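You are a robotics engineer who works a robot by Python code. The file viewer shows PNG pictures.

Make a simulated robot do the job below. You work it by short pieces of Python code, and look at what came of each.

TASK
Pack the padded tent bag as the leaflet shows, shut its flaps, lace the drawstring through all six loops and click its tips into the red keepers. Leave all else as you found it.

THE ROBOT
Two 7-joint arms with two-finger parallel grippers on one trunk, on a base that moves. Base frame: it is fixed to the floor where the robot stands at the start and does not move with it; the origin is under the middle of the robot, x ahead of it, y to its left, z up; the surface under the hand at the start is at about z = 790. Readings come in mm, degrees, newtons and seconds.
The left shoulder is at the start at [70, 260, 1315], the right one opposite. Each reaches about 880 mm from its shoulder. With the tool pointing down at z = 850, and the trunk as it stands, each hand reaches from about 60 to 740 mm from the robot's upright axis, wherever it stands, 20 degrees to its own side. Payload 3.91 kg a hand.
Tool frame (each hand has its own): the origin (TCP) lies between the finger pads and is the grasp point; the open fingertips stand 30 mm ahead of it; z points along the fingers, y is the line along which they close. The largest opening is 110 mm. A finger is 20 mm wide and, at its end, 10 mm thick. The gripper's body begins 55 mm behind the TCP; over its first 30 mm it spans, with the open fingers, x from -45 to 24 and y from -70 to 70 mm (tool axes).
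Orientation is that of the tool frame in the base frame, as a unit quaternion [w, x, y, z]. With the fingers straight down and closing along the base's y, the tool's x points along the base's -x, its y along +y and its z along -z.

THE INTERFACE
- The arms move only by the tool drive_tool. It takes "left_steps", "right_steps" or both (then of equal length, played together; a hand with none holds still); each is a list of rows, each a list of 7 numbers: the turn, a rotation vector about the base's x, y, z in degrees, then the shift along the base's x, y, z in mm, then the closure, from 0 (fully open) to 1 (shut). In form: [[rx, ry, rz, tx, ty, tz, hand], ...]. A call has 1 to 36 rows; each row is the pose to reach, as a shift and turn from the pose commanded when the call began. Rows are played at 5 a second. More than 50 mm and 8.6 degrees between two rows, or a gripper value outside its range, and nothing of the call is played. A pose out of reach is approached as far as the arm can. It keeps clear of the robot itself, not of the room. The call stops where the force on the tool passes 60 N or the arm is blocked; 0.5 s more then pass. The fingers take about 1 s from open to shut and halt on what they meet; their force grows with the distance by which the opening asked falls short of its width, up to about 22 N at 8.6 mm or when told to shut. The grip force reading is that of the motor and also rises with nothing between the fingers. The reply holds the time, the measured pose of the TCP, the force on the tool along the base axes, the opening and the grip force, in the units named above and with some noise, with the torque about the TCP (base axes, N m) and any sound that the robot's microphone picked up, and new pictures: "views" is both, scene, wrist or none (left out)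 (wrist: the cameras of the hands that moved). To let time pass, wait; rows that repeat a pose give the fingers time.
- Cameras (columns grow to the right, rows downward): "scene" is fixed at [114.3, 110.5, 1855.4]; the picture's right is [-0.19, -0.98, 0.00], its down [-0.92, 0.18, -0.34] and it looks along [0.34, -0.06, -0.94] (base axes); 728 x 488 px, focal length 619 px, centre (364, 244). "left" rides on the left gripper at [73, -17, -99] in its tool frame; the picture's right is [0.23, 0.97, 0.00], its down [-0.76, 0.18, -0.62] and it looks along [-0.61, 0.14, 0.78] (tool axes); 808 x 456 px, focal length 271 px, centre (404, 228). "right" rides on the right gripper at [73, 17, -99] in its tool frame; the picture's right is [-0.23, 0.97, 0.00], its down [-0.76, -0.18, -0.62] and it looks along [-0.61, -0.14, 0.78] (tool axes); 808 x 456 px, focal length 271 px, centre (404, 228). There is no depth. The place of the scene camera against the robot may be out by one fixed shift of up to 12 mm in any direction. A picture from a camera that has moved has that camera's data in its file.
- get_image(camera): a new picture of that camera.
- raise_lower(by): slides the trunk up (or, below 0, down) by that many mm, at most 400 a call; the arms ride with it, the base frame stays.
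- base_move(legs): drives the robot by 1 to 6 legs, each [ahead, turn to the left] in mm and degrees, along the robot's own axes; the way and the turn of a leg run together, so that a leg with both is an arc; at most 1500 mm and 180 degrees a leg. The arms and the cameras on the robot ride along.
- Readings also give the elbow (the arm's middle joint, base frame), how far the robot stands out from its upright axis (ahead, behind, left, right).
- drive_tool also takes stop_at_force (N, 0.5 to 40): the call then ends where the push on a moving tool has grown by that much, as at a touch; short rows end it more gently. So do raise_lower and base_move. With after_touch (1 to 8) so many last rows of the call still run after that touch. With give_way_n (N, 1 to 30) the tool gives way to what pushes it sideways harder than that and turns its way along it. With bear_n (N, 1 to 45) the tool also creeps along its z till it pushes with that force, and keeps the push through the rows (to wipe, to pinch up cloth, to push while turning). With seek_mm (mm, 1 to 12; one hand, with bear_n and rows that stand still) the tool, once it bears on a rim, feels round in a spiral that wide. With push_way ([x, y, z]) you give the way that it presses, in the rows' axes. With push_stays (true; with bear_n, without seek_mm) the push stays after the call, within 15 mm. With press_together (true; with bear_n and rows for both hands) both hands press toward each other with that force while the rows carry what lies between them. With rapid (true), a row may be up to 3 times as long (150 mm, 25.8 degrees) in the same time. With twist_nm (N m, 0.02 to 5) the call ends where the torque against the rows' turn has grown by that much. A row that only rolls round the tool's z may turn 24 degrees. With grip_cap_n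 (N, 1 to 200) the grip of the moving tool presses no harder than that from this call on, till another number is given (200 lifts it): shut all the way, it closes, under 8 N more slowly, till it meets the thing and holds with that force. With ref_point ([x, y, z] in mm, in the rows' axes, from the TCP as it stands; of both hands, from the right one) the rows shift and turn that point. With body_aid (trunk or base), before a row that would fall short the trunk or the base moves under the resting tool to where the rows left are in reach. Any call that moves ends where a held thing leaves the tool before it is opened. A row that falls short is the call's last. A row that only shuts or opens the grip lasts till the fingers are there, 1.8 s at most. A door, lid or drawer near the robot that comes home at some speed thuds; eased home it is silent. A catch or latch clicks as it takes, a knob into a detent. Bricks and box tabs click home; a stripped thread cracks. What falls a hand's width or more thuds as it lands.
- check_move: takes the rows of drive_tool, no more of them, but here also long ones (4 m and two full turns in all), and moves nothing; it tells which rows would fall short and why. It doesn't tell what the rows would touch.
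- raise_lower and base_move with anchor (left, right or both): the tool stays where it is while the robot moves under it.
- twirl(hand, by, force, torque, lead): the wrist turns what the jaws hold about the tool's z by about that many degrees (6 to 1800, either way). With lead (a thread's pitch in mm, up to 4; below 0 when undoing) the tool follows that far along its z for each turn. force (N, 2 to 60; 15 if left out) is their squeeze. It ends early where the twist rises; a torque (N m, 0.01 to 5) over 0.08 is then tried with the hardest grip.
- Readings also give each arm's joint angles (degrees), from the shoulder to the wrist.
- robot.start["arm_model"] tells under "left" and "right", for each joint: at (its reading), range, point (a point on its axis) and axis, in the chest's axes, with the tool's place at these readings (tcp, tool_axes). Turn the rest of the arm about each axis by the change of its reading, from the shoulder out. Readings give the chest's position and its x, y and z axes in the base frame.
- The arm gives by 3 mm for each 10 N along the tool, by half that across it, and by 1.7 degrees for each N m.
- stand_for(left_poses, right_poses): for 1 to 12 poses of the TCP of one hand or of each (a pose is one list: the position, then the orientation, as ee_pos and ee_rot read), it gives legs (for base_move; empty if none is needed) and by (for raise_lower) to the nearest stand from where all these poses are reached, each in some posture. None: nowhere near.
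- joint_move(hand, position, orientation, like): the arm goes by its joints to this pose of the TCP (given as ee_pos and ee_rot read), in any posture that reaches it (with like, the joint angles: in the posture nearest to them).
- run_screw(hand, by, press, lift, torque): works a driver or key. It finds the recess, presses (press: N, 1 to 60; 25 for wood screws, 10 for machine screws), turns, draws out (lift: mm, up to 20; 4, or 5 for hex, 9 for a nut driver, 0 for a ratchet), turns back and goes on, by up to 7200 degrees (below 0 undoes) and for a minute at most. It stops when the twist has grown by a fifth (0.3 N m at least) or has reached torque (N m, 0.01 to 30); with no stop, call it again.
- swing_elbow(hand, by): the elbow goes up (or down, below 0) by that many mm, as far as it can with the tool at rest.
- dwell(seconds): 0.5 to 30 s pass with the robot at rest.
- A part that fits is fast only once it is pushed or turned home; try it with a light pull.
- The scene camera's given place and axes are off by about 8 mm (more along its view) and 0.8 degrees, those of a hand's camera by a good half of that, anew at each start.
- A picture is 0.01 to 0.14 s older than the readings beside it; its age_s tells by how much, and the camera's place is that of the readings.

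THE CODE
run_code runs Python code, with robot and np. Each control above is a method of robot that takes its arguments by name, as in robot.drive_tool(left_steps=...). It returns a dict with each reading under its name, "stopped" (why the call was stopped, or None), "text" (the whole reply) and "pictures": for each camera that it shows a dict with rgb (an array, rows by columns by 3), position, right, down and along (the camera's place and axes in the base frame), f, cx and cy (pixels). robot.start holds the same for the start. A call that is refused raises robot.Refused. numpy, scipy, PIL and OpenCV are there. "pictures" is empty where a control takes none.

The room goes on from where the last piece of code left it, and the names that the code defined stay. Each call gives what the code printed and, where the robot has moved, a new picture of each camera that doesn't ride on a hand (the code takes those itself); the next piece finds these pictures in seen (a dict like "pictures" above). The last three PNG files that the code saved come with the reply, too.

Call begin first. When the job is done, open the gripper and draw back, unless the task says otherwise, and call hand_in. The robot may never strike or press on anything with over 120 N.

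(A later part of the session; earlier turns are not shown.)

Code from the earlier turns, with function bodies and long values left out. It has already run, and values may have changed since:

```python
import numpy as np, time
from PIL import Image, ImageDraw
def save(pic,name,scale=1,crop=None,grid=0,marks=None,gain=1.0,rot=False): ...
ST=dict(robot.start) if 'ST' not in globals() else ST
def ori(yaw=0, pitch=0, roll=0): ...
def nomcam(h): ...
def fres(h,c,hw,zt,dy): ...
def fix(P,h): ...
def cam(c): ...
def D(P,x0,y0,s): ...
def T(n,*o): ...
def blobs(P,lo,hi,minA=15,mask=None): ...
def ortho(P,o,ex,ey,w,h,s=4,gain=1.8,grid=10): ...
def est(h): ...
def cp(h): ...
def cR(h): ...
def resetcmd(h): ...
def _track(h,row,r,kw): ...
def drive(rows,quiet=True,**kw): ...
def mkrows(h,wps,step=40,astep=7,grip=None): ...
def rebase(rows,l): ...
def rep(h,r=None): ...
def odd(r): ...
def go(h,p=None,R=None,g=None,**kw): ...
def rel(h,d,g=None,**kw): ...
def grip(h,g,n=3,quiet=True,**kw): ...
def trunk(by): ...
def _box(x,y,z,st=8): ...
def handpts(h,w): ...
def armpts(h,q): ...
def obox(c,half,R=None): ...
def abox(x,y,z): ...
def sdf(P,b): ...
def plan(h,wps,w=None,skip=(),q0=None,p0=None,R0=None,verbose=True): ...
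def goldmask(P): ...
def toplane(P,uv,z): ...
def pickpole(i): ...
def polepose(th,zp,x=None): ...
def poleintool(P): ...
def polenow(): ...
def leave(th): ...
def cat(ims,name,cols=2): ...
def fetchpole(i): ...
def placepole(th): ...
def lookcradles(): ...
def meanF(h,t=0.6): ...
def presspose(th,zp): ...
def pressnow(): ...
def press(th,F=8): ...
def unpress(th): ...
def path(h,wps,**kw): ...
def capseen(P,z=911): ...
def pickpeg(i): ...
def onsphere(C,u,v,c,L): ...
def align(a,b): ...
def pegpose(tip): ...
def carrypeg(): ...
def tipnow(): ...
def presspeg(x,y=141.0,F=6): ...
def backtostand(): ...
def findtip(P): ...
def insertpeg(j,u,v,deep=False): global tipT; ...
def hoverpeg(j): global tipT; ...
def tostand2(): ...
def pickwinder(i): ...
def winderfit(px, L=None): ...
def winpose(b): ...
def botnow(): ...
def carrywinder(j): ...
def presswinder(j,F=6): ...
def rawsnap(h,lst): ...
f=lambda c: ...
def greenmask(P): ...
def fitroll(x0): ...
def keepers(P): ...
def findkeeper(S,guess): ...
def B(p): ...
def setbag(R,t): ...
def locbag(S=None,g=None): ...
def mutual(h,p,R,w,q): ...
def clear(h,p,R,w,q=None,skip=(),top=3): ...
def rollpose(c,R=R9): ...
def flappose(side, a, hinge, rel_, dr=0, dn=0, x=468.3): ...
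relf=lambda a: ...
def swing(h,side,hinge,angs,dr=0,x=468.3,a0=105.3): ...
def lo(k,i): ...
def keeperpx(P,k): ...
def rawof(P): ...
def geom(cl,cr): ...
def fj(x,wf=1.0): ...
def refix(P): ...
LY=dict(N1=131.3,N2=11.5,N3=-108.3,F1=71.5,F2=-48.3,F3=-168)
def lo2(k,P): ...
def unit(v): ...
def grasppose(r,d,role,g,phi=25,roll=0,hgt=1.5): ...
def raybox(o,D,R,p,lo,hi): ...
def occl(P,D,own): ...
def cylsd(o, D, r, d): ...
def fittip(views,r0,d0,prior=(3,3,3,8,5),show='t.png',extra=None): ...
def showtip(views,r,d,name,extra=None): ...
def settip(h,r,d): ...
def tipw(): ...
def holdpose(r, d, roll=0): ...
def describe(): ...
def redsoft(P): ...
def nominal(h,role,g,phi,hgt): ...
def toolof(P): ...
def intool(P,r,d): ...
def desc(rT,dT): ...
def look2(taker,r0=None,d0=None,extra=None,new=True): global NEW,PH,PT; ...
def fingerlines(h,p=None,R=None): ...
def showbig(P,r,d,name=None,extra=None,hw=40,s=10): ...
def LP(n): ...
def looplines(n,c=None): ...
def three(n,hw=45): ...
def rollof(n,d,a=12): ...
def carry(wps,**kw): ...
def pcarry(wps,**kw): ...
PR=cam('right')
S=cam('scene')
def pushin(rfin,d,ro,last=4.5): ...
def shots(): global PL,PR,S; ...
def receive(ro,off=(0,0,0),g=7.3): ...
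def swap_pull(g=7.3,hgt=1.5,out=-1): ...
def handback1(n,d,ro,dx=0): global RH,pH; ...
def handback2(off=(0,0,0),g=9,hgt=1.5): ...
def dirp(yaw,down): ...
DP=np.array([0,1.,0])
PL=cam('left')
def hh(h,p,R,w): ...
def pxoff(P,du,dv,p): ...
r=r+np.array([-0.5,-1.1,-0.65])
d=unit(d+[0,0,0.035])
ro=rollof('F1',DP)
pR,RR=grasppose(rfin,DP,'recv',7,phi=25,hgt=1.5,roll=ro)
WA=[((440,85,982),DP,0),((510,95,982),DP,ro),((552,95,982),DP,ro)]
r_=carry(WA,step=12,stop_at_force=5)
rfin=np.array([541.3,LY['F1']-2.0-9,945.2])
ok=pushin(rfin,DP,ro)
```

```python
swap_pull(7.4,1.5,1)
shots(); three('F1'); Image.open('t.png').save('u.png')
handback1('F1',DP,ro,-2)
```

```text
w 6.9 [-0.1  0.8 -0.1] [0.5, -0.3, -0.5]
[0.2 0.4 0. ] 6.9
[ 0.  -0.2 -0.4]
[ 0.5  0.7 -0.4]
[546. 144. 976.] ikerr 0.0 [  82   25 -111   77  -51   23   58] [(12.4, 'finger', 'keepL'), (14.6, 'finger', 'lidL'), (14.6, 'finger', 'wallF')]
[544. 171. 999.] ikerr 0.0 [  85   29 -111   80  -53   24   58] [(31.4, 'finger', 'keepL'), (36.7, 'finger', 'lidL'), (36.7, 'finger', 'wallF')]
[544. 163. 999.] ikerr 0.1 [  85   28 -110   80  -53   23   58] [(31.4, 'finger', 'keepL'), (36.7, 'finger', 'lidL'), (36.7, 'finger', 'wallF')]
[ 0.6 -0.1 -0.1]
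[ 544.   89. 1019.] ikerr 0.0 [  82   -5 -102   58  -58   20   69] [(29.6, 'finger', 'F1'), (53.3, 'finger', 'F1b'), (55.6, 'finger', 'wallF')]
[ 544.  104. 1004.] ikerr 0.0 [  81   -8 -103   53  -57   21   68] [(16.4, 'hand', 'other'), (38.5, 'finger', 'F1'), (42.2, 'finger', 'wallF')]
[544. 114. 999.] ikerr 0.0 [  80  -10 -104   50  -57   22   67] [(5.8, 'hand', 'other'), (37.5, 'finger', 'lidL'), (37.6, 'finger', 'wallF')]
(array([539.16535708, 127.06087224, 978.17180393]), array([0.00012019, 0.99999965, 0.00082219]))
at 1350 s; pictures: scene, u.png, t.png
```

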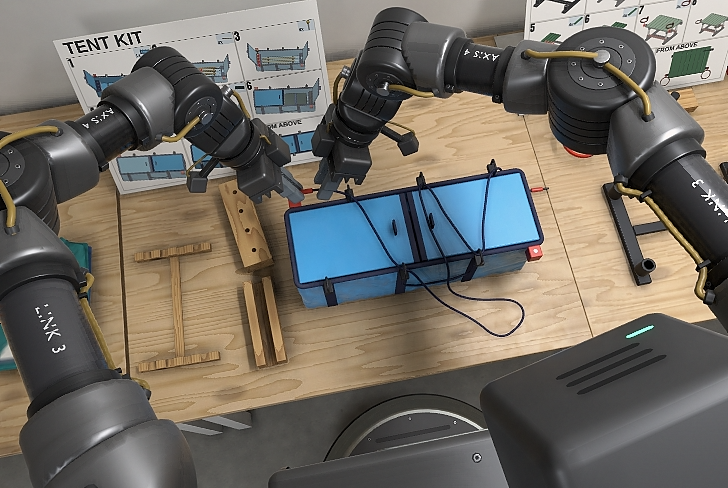

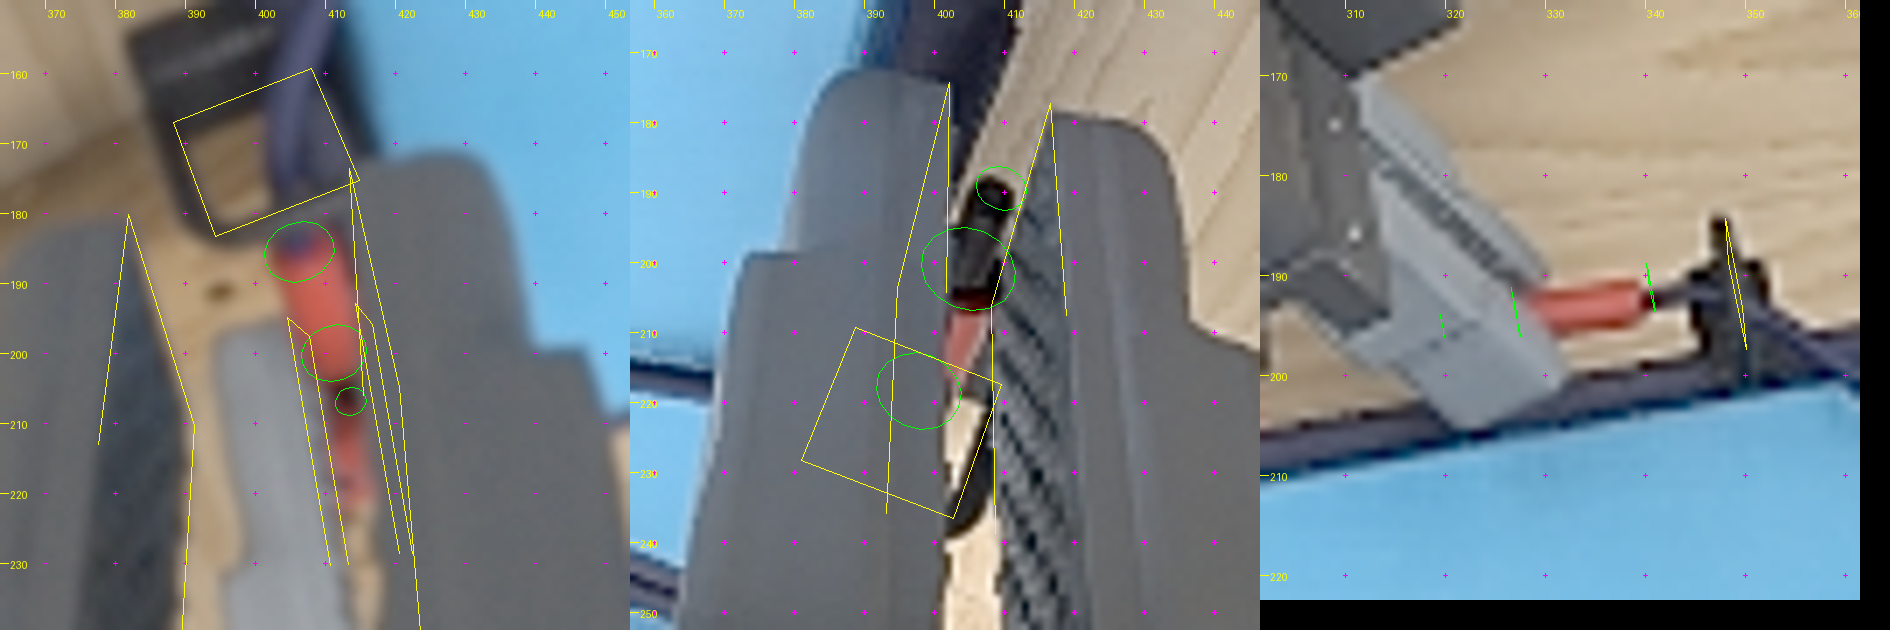

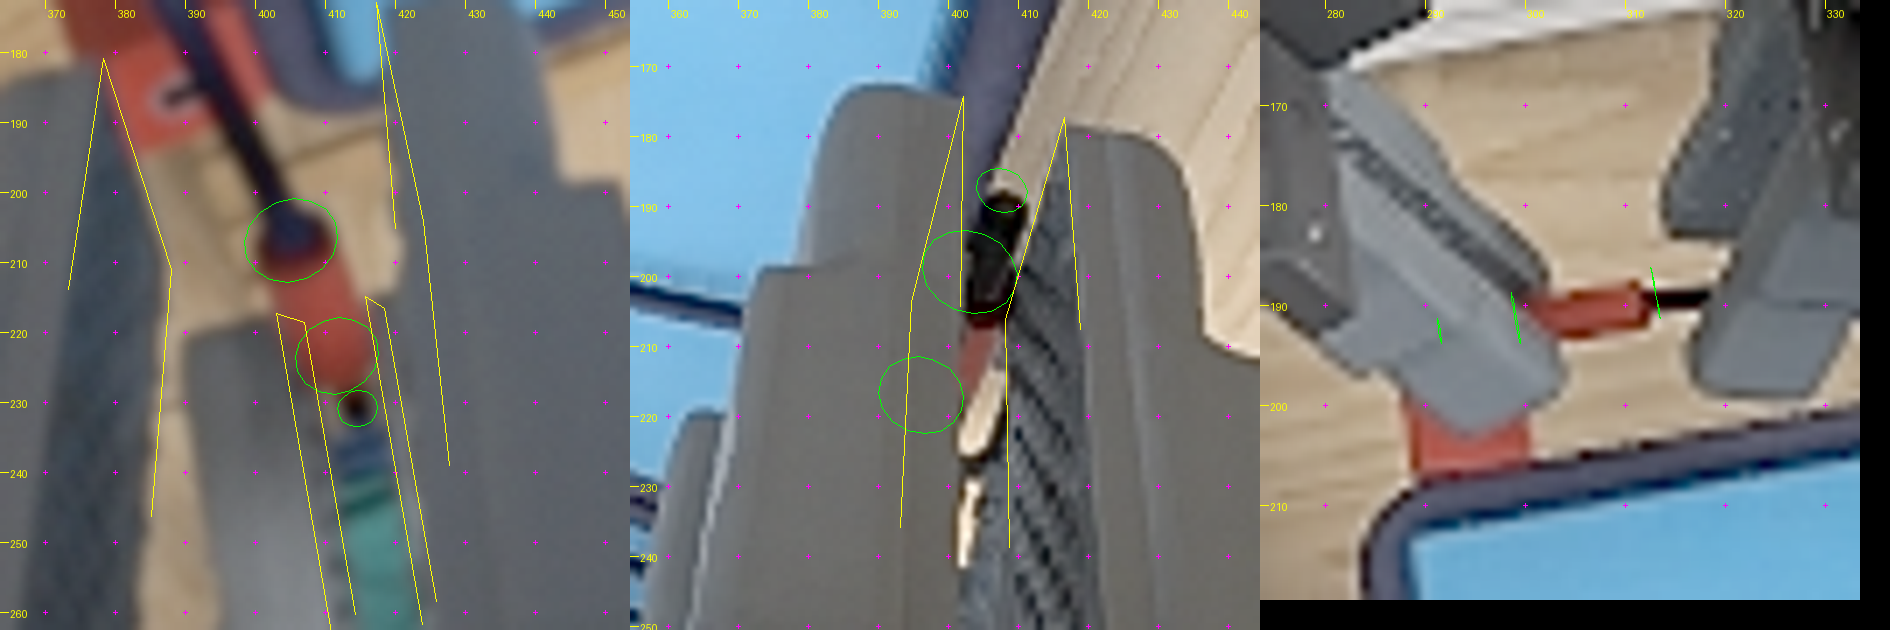

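```python
handback2((-0.4,-0.4,-0.2))
ro=rollof('N1',DP); rfin=np.array([395.3,LY['N1']-2.0-9,945.2]); print(ro)
pR,RR=grasppose(rfin,DP,'recv',7,phi=25,hgt=1.5,roll=ro)
plan('left',[(cp('left')+[-15,25,25],cR('left')),(pR+[0,85,60],RR),(pR+[0,20,5],RR),(pR,RR)],w=20)
WA=[((500,130,982),DP,0),((420,125,985),DP,ro),((365,110,985),DP,ro)]
pcarry(WA+[((385,92,975),DP,ro),(rfin-DP*30+[0,0,14],DP,ro),(rfin-DP*29,DP,ro),(rfin,DP,ro)])
```

```text
[0.4 0.7 0.9]
6.7 [0.7 0.6 0.1] [-1.4, -0.4, 0.7]
(array([538.8504436 , 126.57012935, 977.95038907]), array([0.00000207, 0.99999916, 0.00129998]))
-12.0
[ 529.  204. 1030.] ikerr 0.0 [  89   35 -111   88  -55   24   59] [(53.7, 'hand', 'other'), (67.8, 'finger', 'keepL'), (70.3, 'finger', 'wallL')]
[ 391.  242. 1026.] ikerr 0.0 [  84   59 -112  132  -42  -20   57] [(57.3, 'hand', 'other'), (70.7, 'finger', 'keepL'), (72.1, 'finger', 'wallL')]
[391. 177. 971.] ikerr 0.0 [  75   47 -112  127  -37  -29   59] [(10.8, 'finger', 'lidL'), (10.8, 'finger', 'wallL'), (11.0, 'finger', 'wallN')]
[391. 157. 966.] ikerr 0.0 [  74   43 -112  126  -37  -31   61] [(1.0, 'finger', 'N1'), (4.6, 'finger', 'lidL'), (5.5, 'finger', 'wallN')]
[ 500.  117. 1003.] ikerr 0.1 [  80   -2 -101   78  -53   -3   78] [(19.8, 'hand', 'other'), (39.0, 'finger', 'lidL'), (42.0, 'finger', 'wallF')]
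[ 416.  112. 1006.] ikerr 0.0 [  79   -1 -104  103  -55  -29   92] [(21.7, 'finger', 'N1'), (39.4, 'finger', 'lidL'), (40.4, 'finger', 'wallN')]
[ 361.   97. 1006.] ikerr 0.0 [  78   -2 -105  113  -59  -36  103] [(24.9, 'finger', 'N1'), (44.1, 'finger', 'lidL'), (44.1, 'finger', 'wallN')]
[381.  79. 996.] ikerr 0.0 [  77    2 -105  112  -56  -35   96] [(32.7, 'finger', 'N1'), (35.8, 'finger', 'wallN'), (35.9, 'finger', 'lidL')]
[391.  77. 980.] ikerr 0.0 [  75    3 -106  109  -53  -35   91] [(18.4, 'finger', 'lidL'), (18.4, 'finger', 'wallN'), (29.0, 'finger', 'N1')]
[391.  78. 966.] ikerr 0.0 [  74    3 -107  107  -51  -36   89] [(4.5, 'finger', 'wallN'), (4.6, 'finger', 'lidL'), (26.4, 'finger', 'N1b')]
[391. 107. 966.] ikerr 0.0 [  73   -1 -106  103  -52  -35   89] [(-1.0, 'finger', 'N1'), (4.5, 'finger', 'wallN'), (4.6, 'finger', 'lidL')]
at 1355 s; pictures: scene, t.png
```

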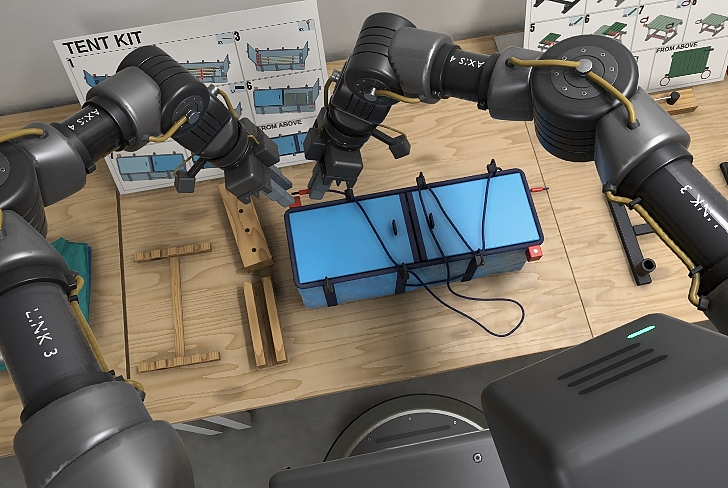

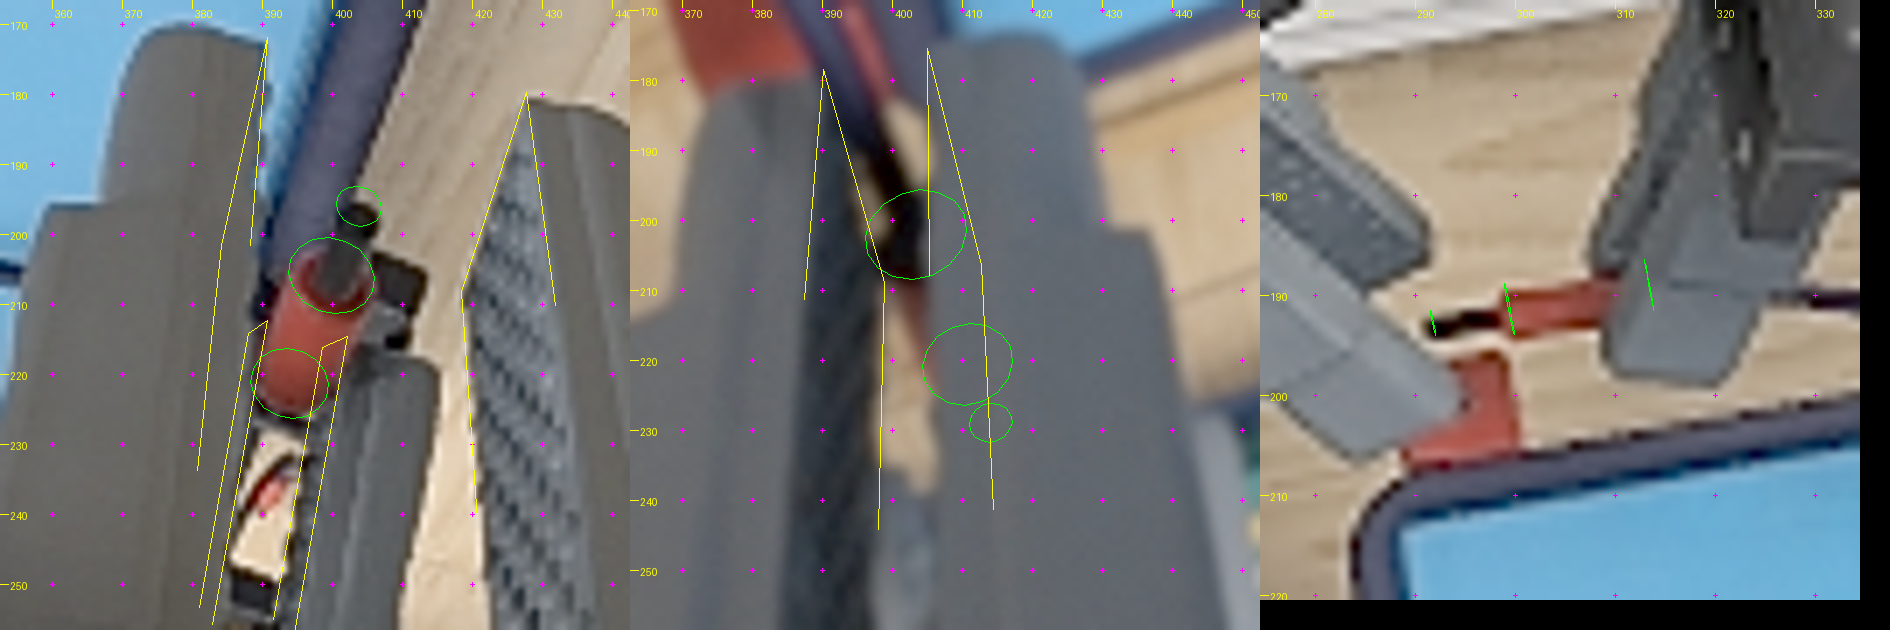

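```python
path('left',[(cp('left')+[-15,25,25],cR('left')),(pR+[0,85,60],RR)],step=25)
r_=carry(WA[:2]+[((355,110,990),DP,ro)],step=12,stop_at_force=5); print(meanF('right',0.5))
assert not r_['stopped']
carry([((385,92,975),DP,ro),(rfin-DP*30+[0,0,14],DP,ro),(rfin-DP*29+[0,0,3],DP,ro)],step=10,stop_at_force=5)
path('left',[(pR+[0,45,35],RR),(pR+[0,20,5],RR)],step=15)
shots(); print(tipw()); three('N1',hw=50)
cat([save(PL,None,1,gain=1.3),save(PR,None,1,gain=1.3)],'a.png',2)
```

```text
[ 0.1  0.6 -0.4]
(array([395.11738979,  90.95704862, 948.22277033]), array([0.00126414, 0.99999916, 0.00027497]))
at 1372 s; pictures: scene, t.png, a.png
```

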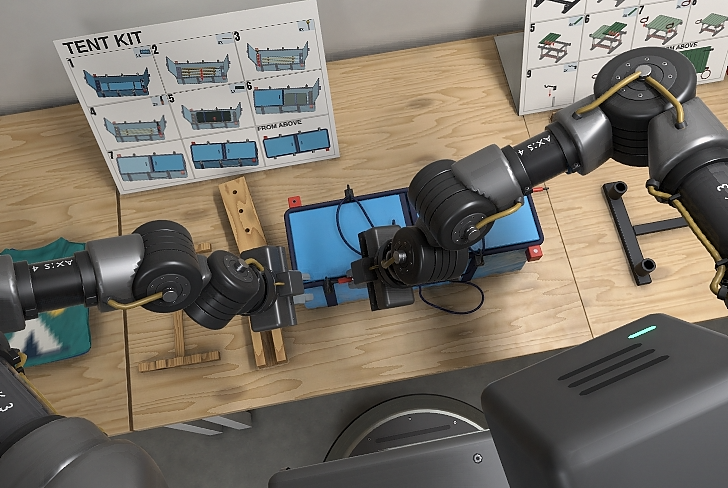

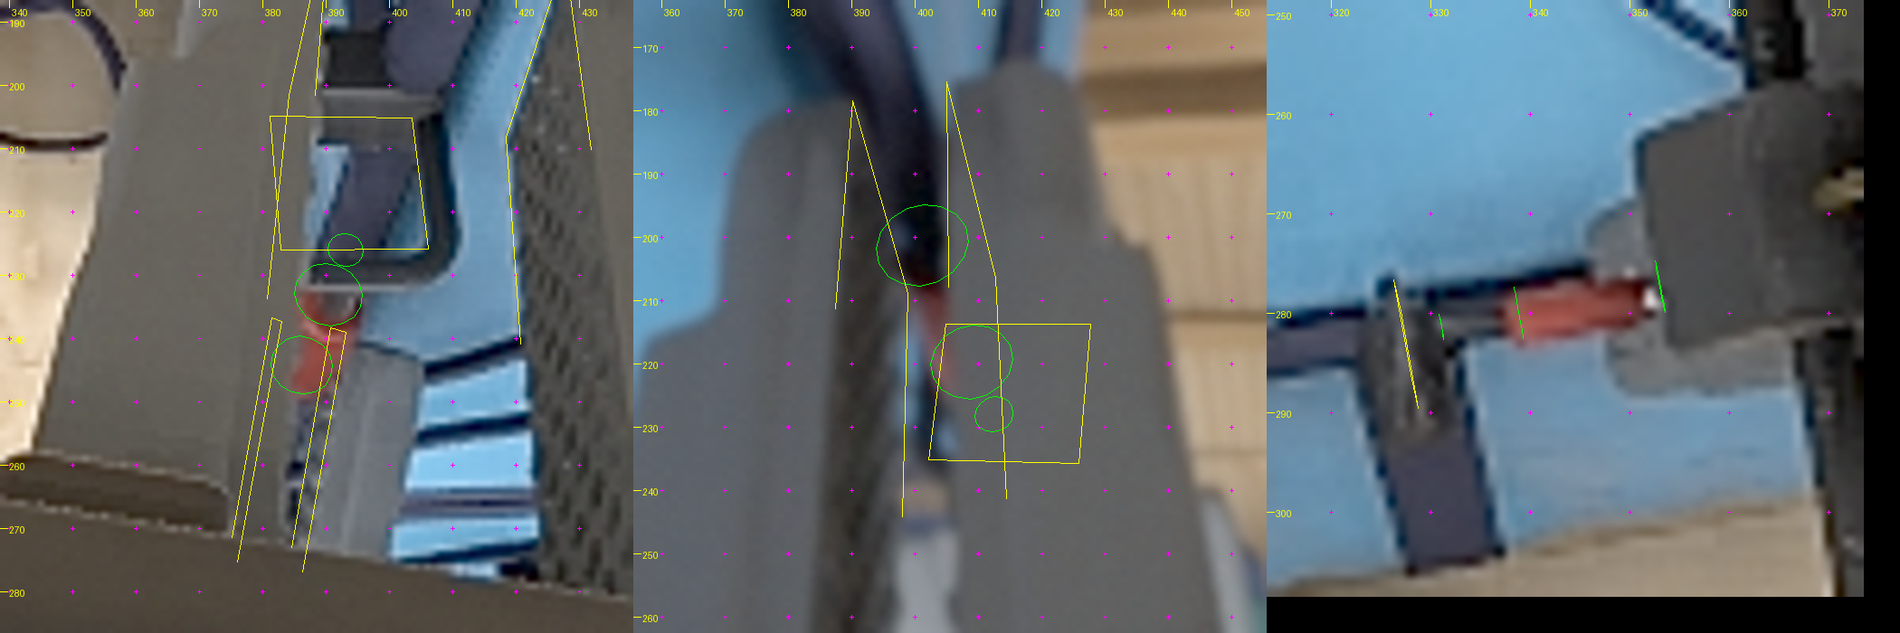

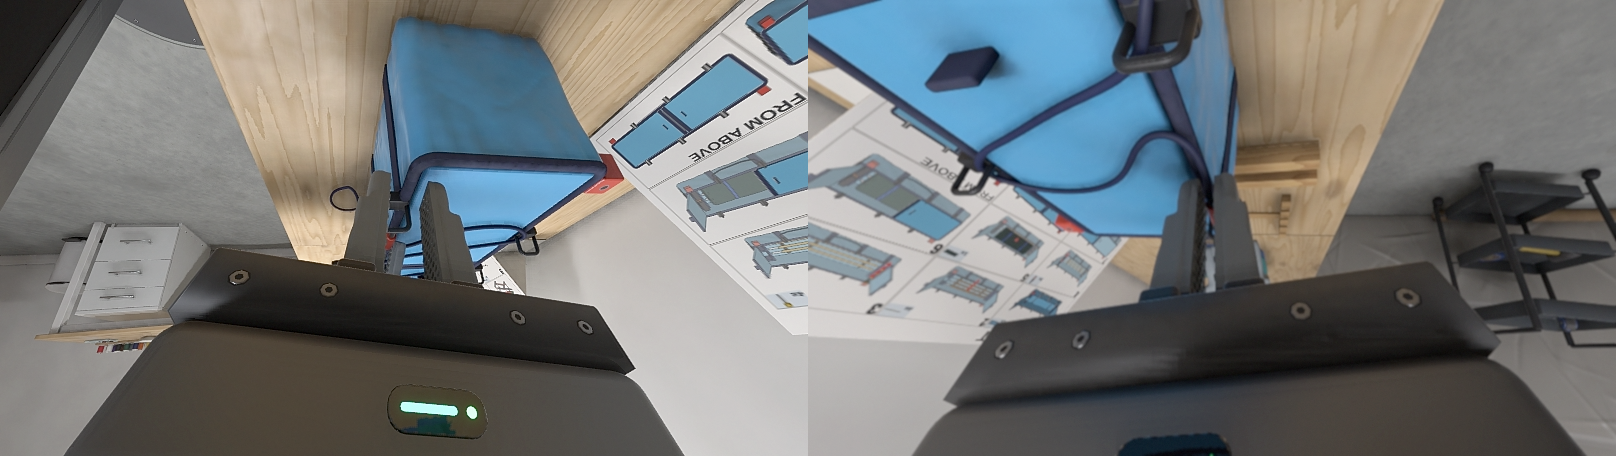

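```python
rfin=np.array([395.0,LY['N1']-1.8-9,945.0])
ok=pushin(rfin,DP,ro)
if ok: rd=receive(ro,(0.2,0,0.4),g=7.6)
shots(); three('N1')
```

```text
[395.2 117.  945. ] [-0.2  0.5  0.4]
[395.3 118.4 945. ] [-0.8 -1.  -0.4]
[395.3 119.8 944.8] [0.3 0.  0.1]
[-0.8 -0.1  0.6]
[0.8 0.4 0.1]
[-0.3  0.8  0.2]
{'role': 'recv', 'grip': 7.7, 'hgt': 1.6, 'phi': 25.0, 'yoff': 0.0, 'yaw': 0.0}
at 1382 s; pictures: scene, t.png
```

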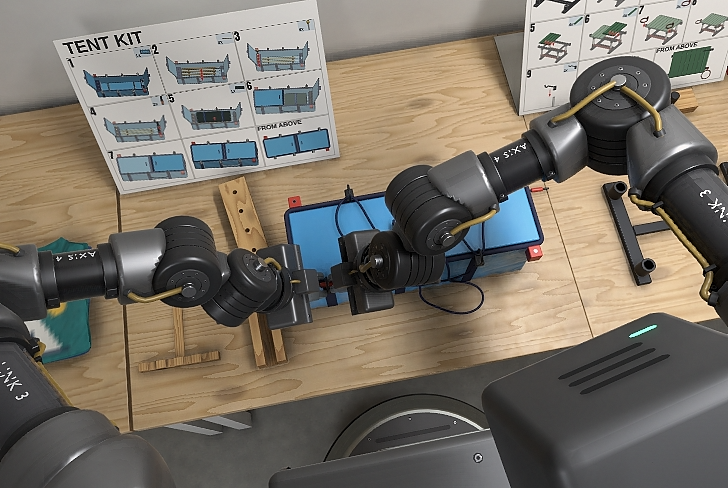

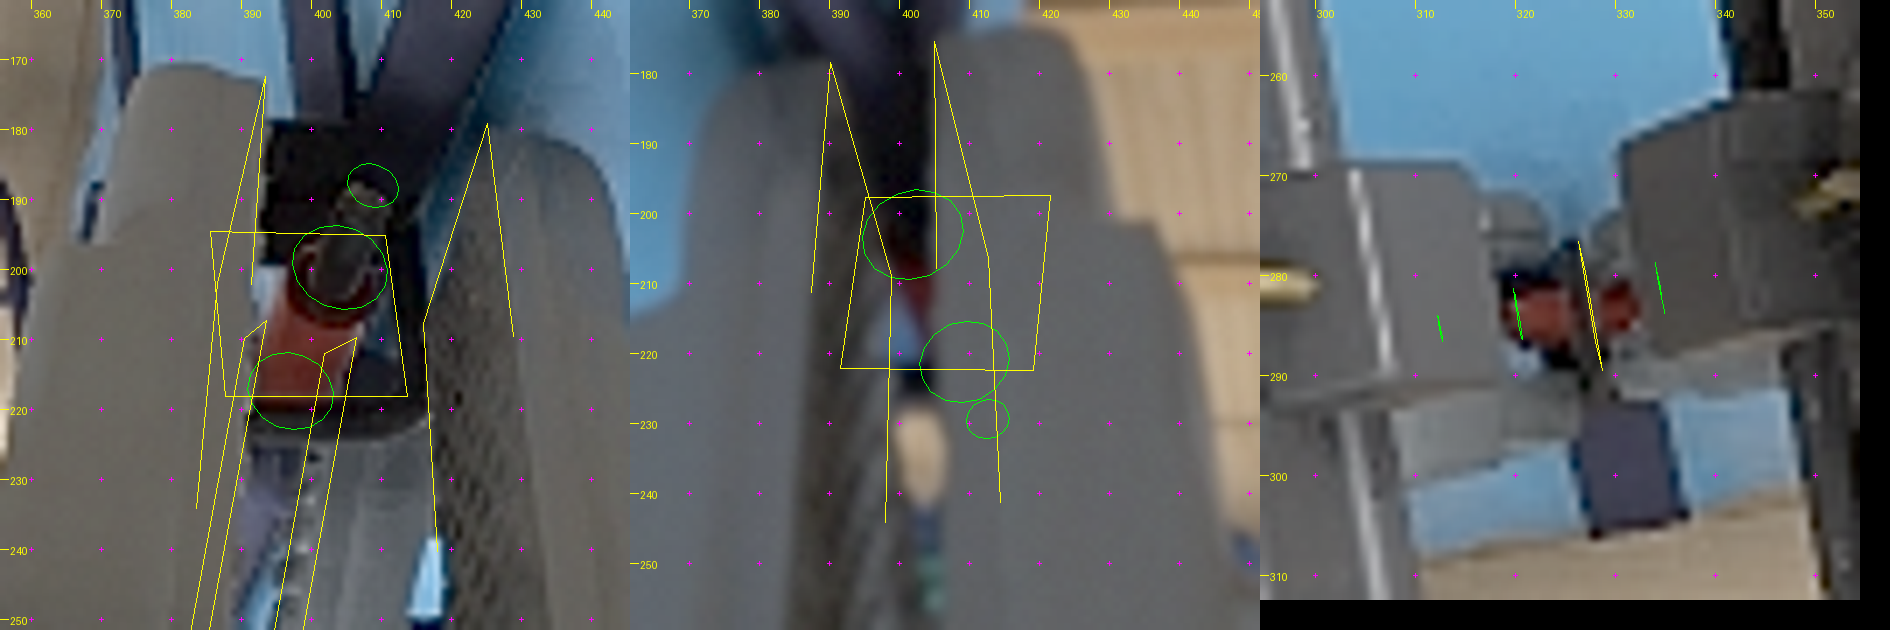

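```python
swap_pull(7.6,2.0,-1)
nominal('left','recv',7.6,28,2.0)
shots(); three('N1')
```

```text
w 6.4 [-1.1  0.1 -0.5] [1.9, 0.1, 0.5]
[-0.4  0.2 -0.6] 6.4
[-0.3 -0.6 -2.2]
[-0.6 -0.8  1. ]
at 1392 s; pictures: scene, t.png
```

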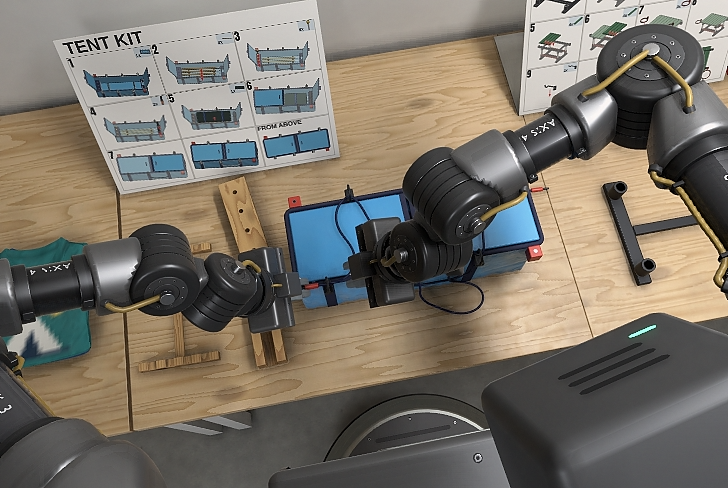

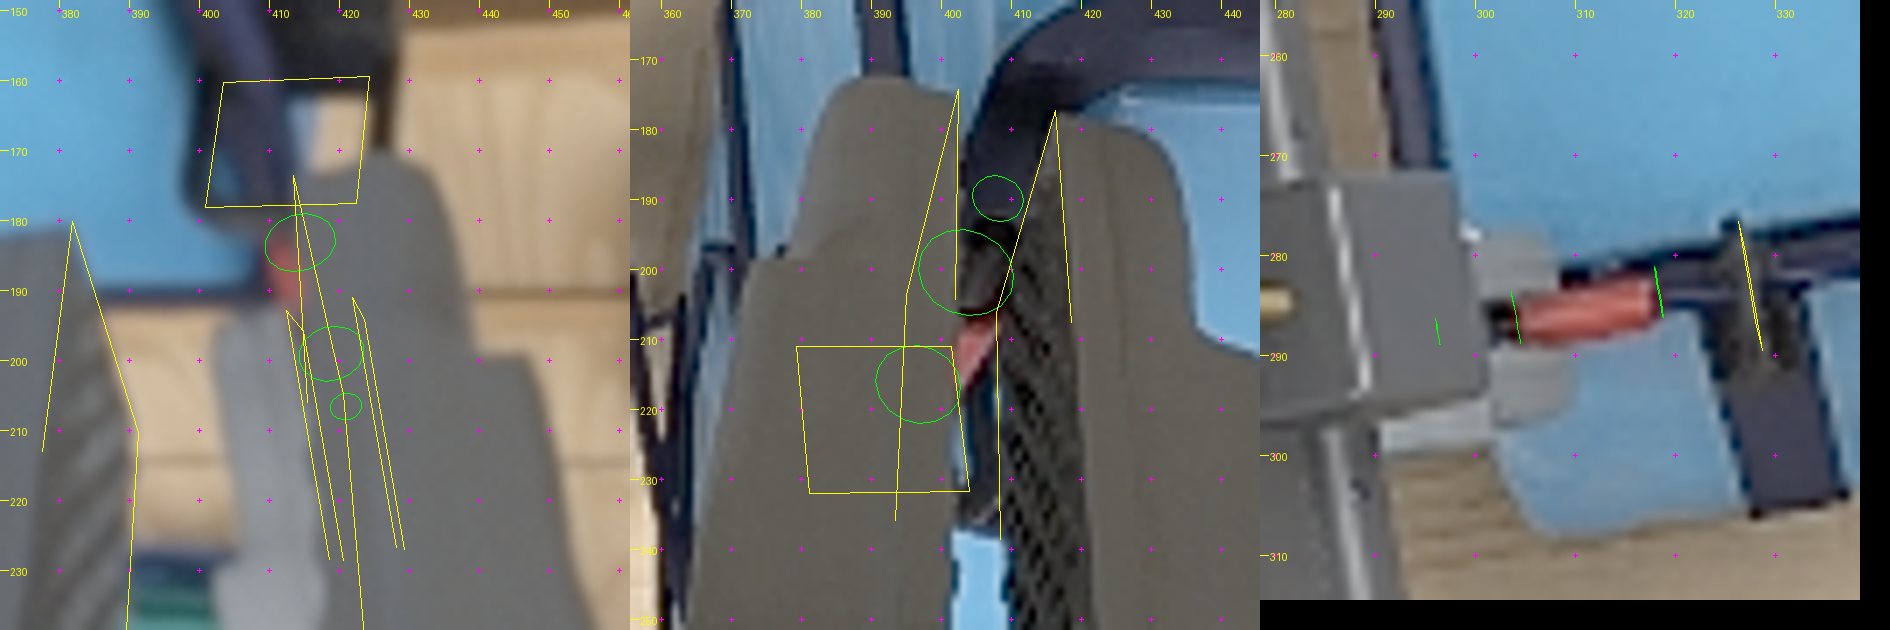

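```python
nominal('left','recv',7.0,33,2.3)
plan('right',[((410,-60,1080),ori(90,25))]); go('right',(410,-60,1080),ori(90,25),step=30)
p0=cp('left'); R0=cR('left')
plan('left',[(p0+[-3,60,8],R0),(p0+[-15,300,40],R0)],w=8)
r_=go('left',p0+[-3,60,8],step=8,stop_at_force=6); print(ST['left_ft_force'])
r_=go('left',p0+[-8,160,22],step=10,stop_at_force=6); print(ST['left_ft_force'])
shots(); three(None); save(S,'s.png',3,(150,150,620,400))
```

```text
[ 410.  -60. 1080.] ikerr 0.0 [ 87  27 -98 123 -58  -9  93] [(54.9, 'finger', 'N2'), (69.9, 'finger', 'wallN'), (70.0, 'finger', 'lidL')]
[388. 241. 975.] ikerr 0.0 [  77   58 -115  126  -34  -22   49] [(18.9, 'finger', 'wallL'), (19.3, 'finger', 'wallN'), (20.4, 'finger', 'lidL')]
[ 376.  481. 1007.] ikerr 0.0 [  86   86 -114  108  -44   11   17] [(72.8, 'finger', 'wallL'), (73.8, 'finger', 'wallN'), (75.7, 'finger', 'lidL')]
[0.4, -0.6, -0.8]
[0.2, -1.1, -0.8]
at 1402 s; pictures: scene, t.png, s.png
```

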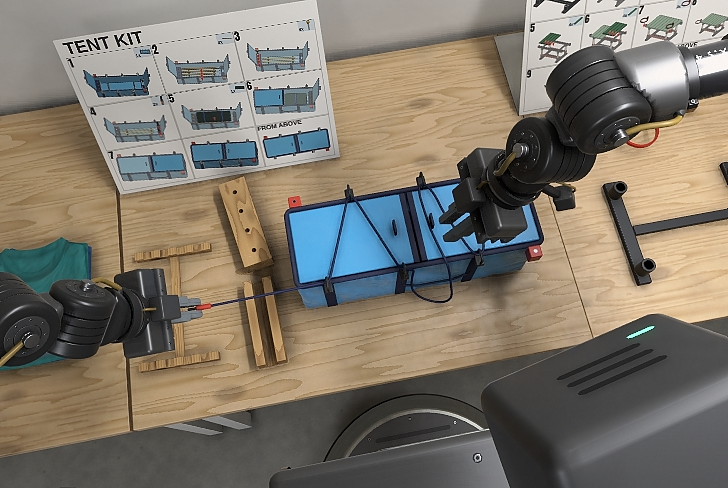

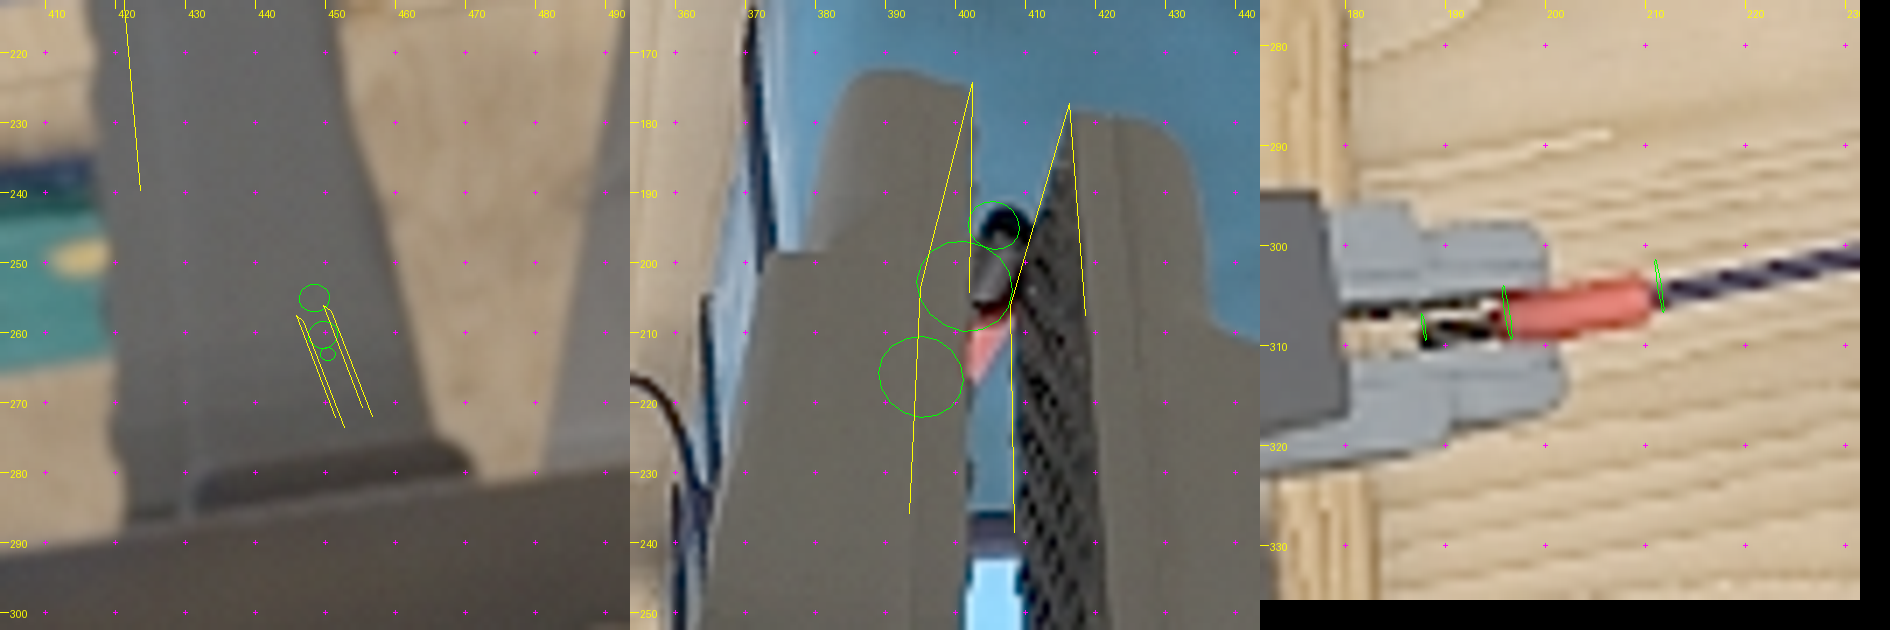

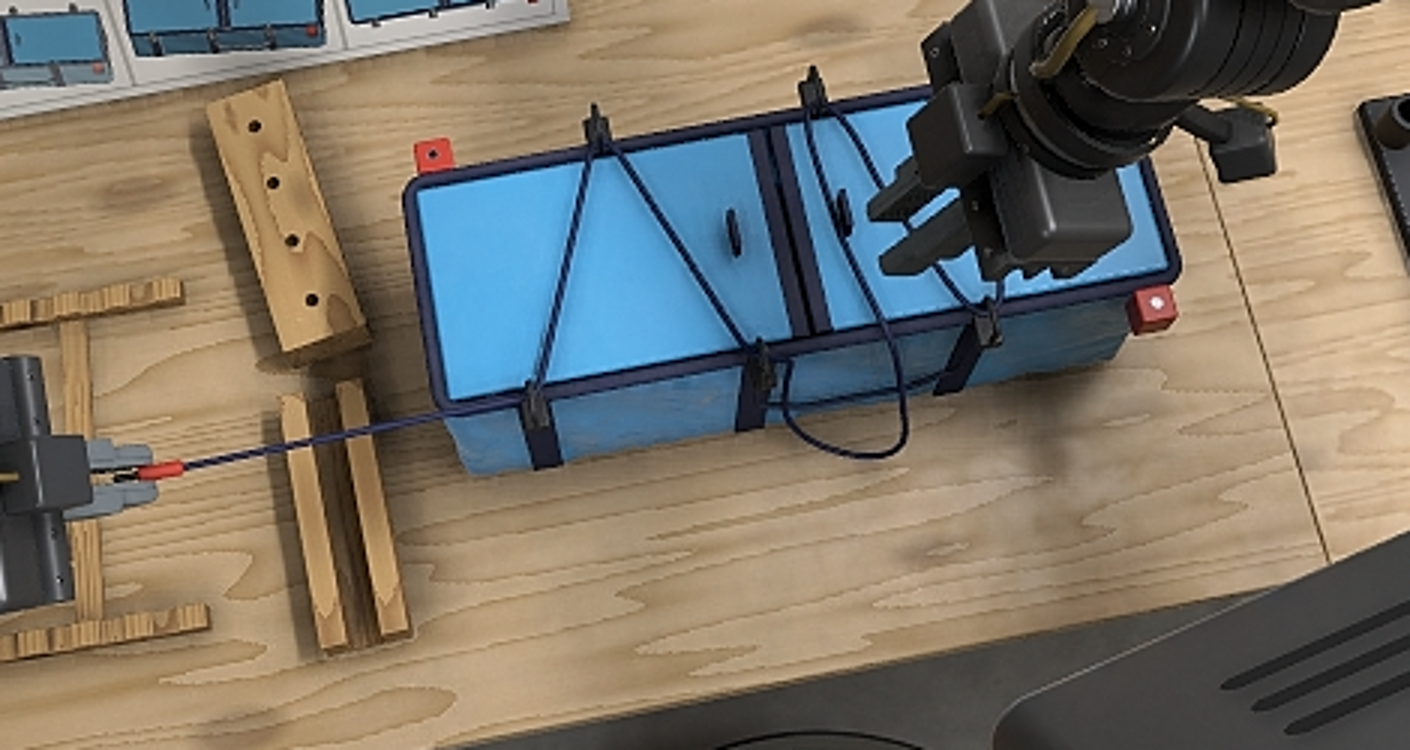

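```python
r_=go('left',p0+[-15,300,40],step=10,stop_at_force=6); print(ST['left_ft_force'],tipw())
shots(); three(None); save(S,'s.png',3,(50,150,620,400))
```

```text
[-0.4, -0.2, 0.9] (array([381.02545287, 444.03142207, 985.36916341]), array([-0.03133987,  0.99019305,  0.13614529]))
at 1408 s; pictures: scene, t.png, s.png
```

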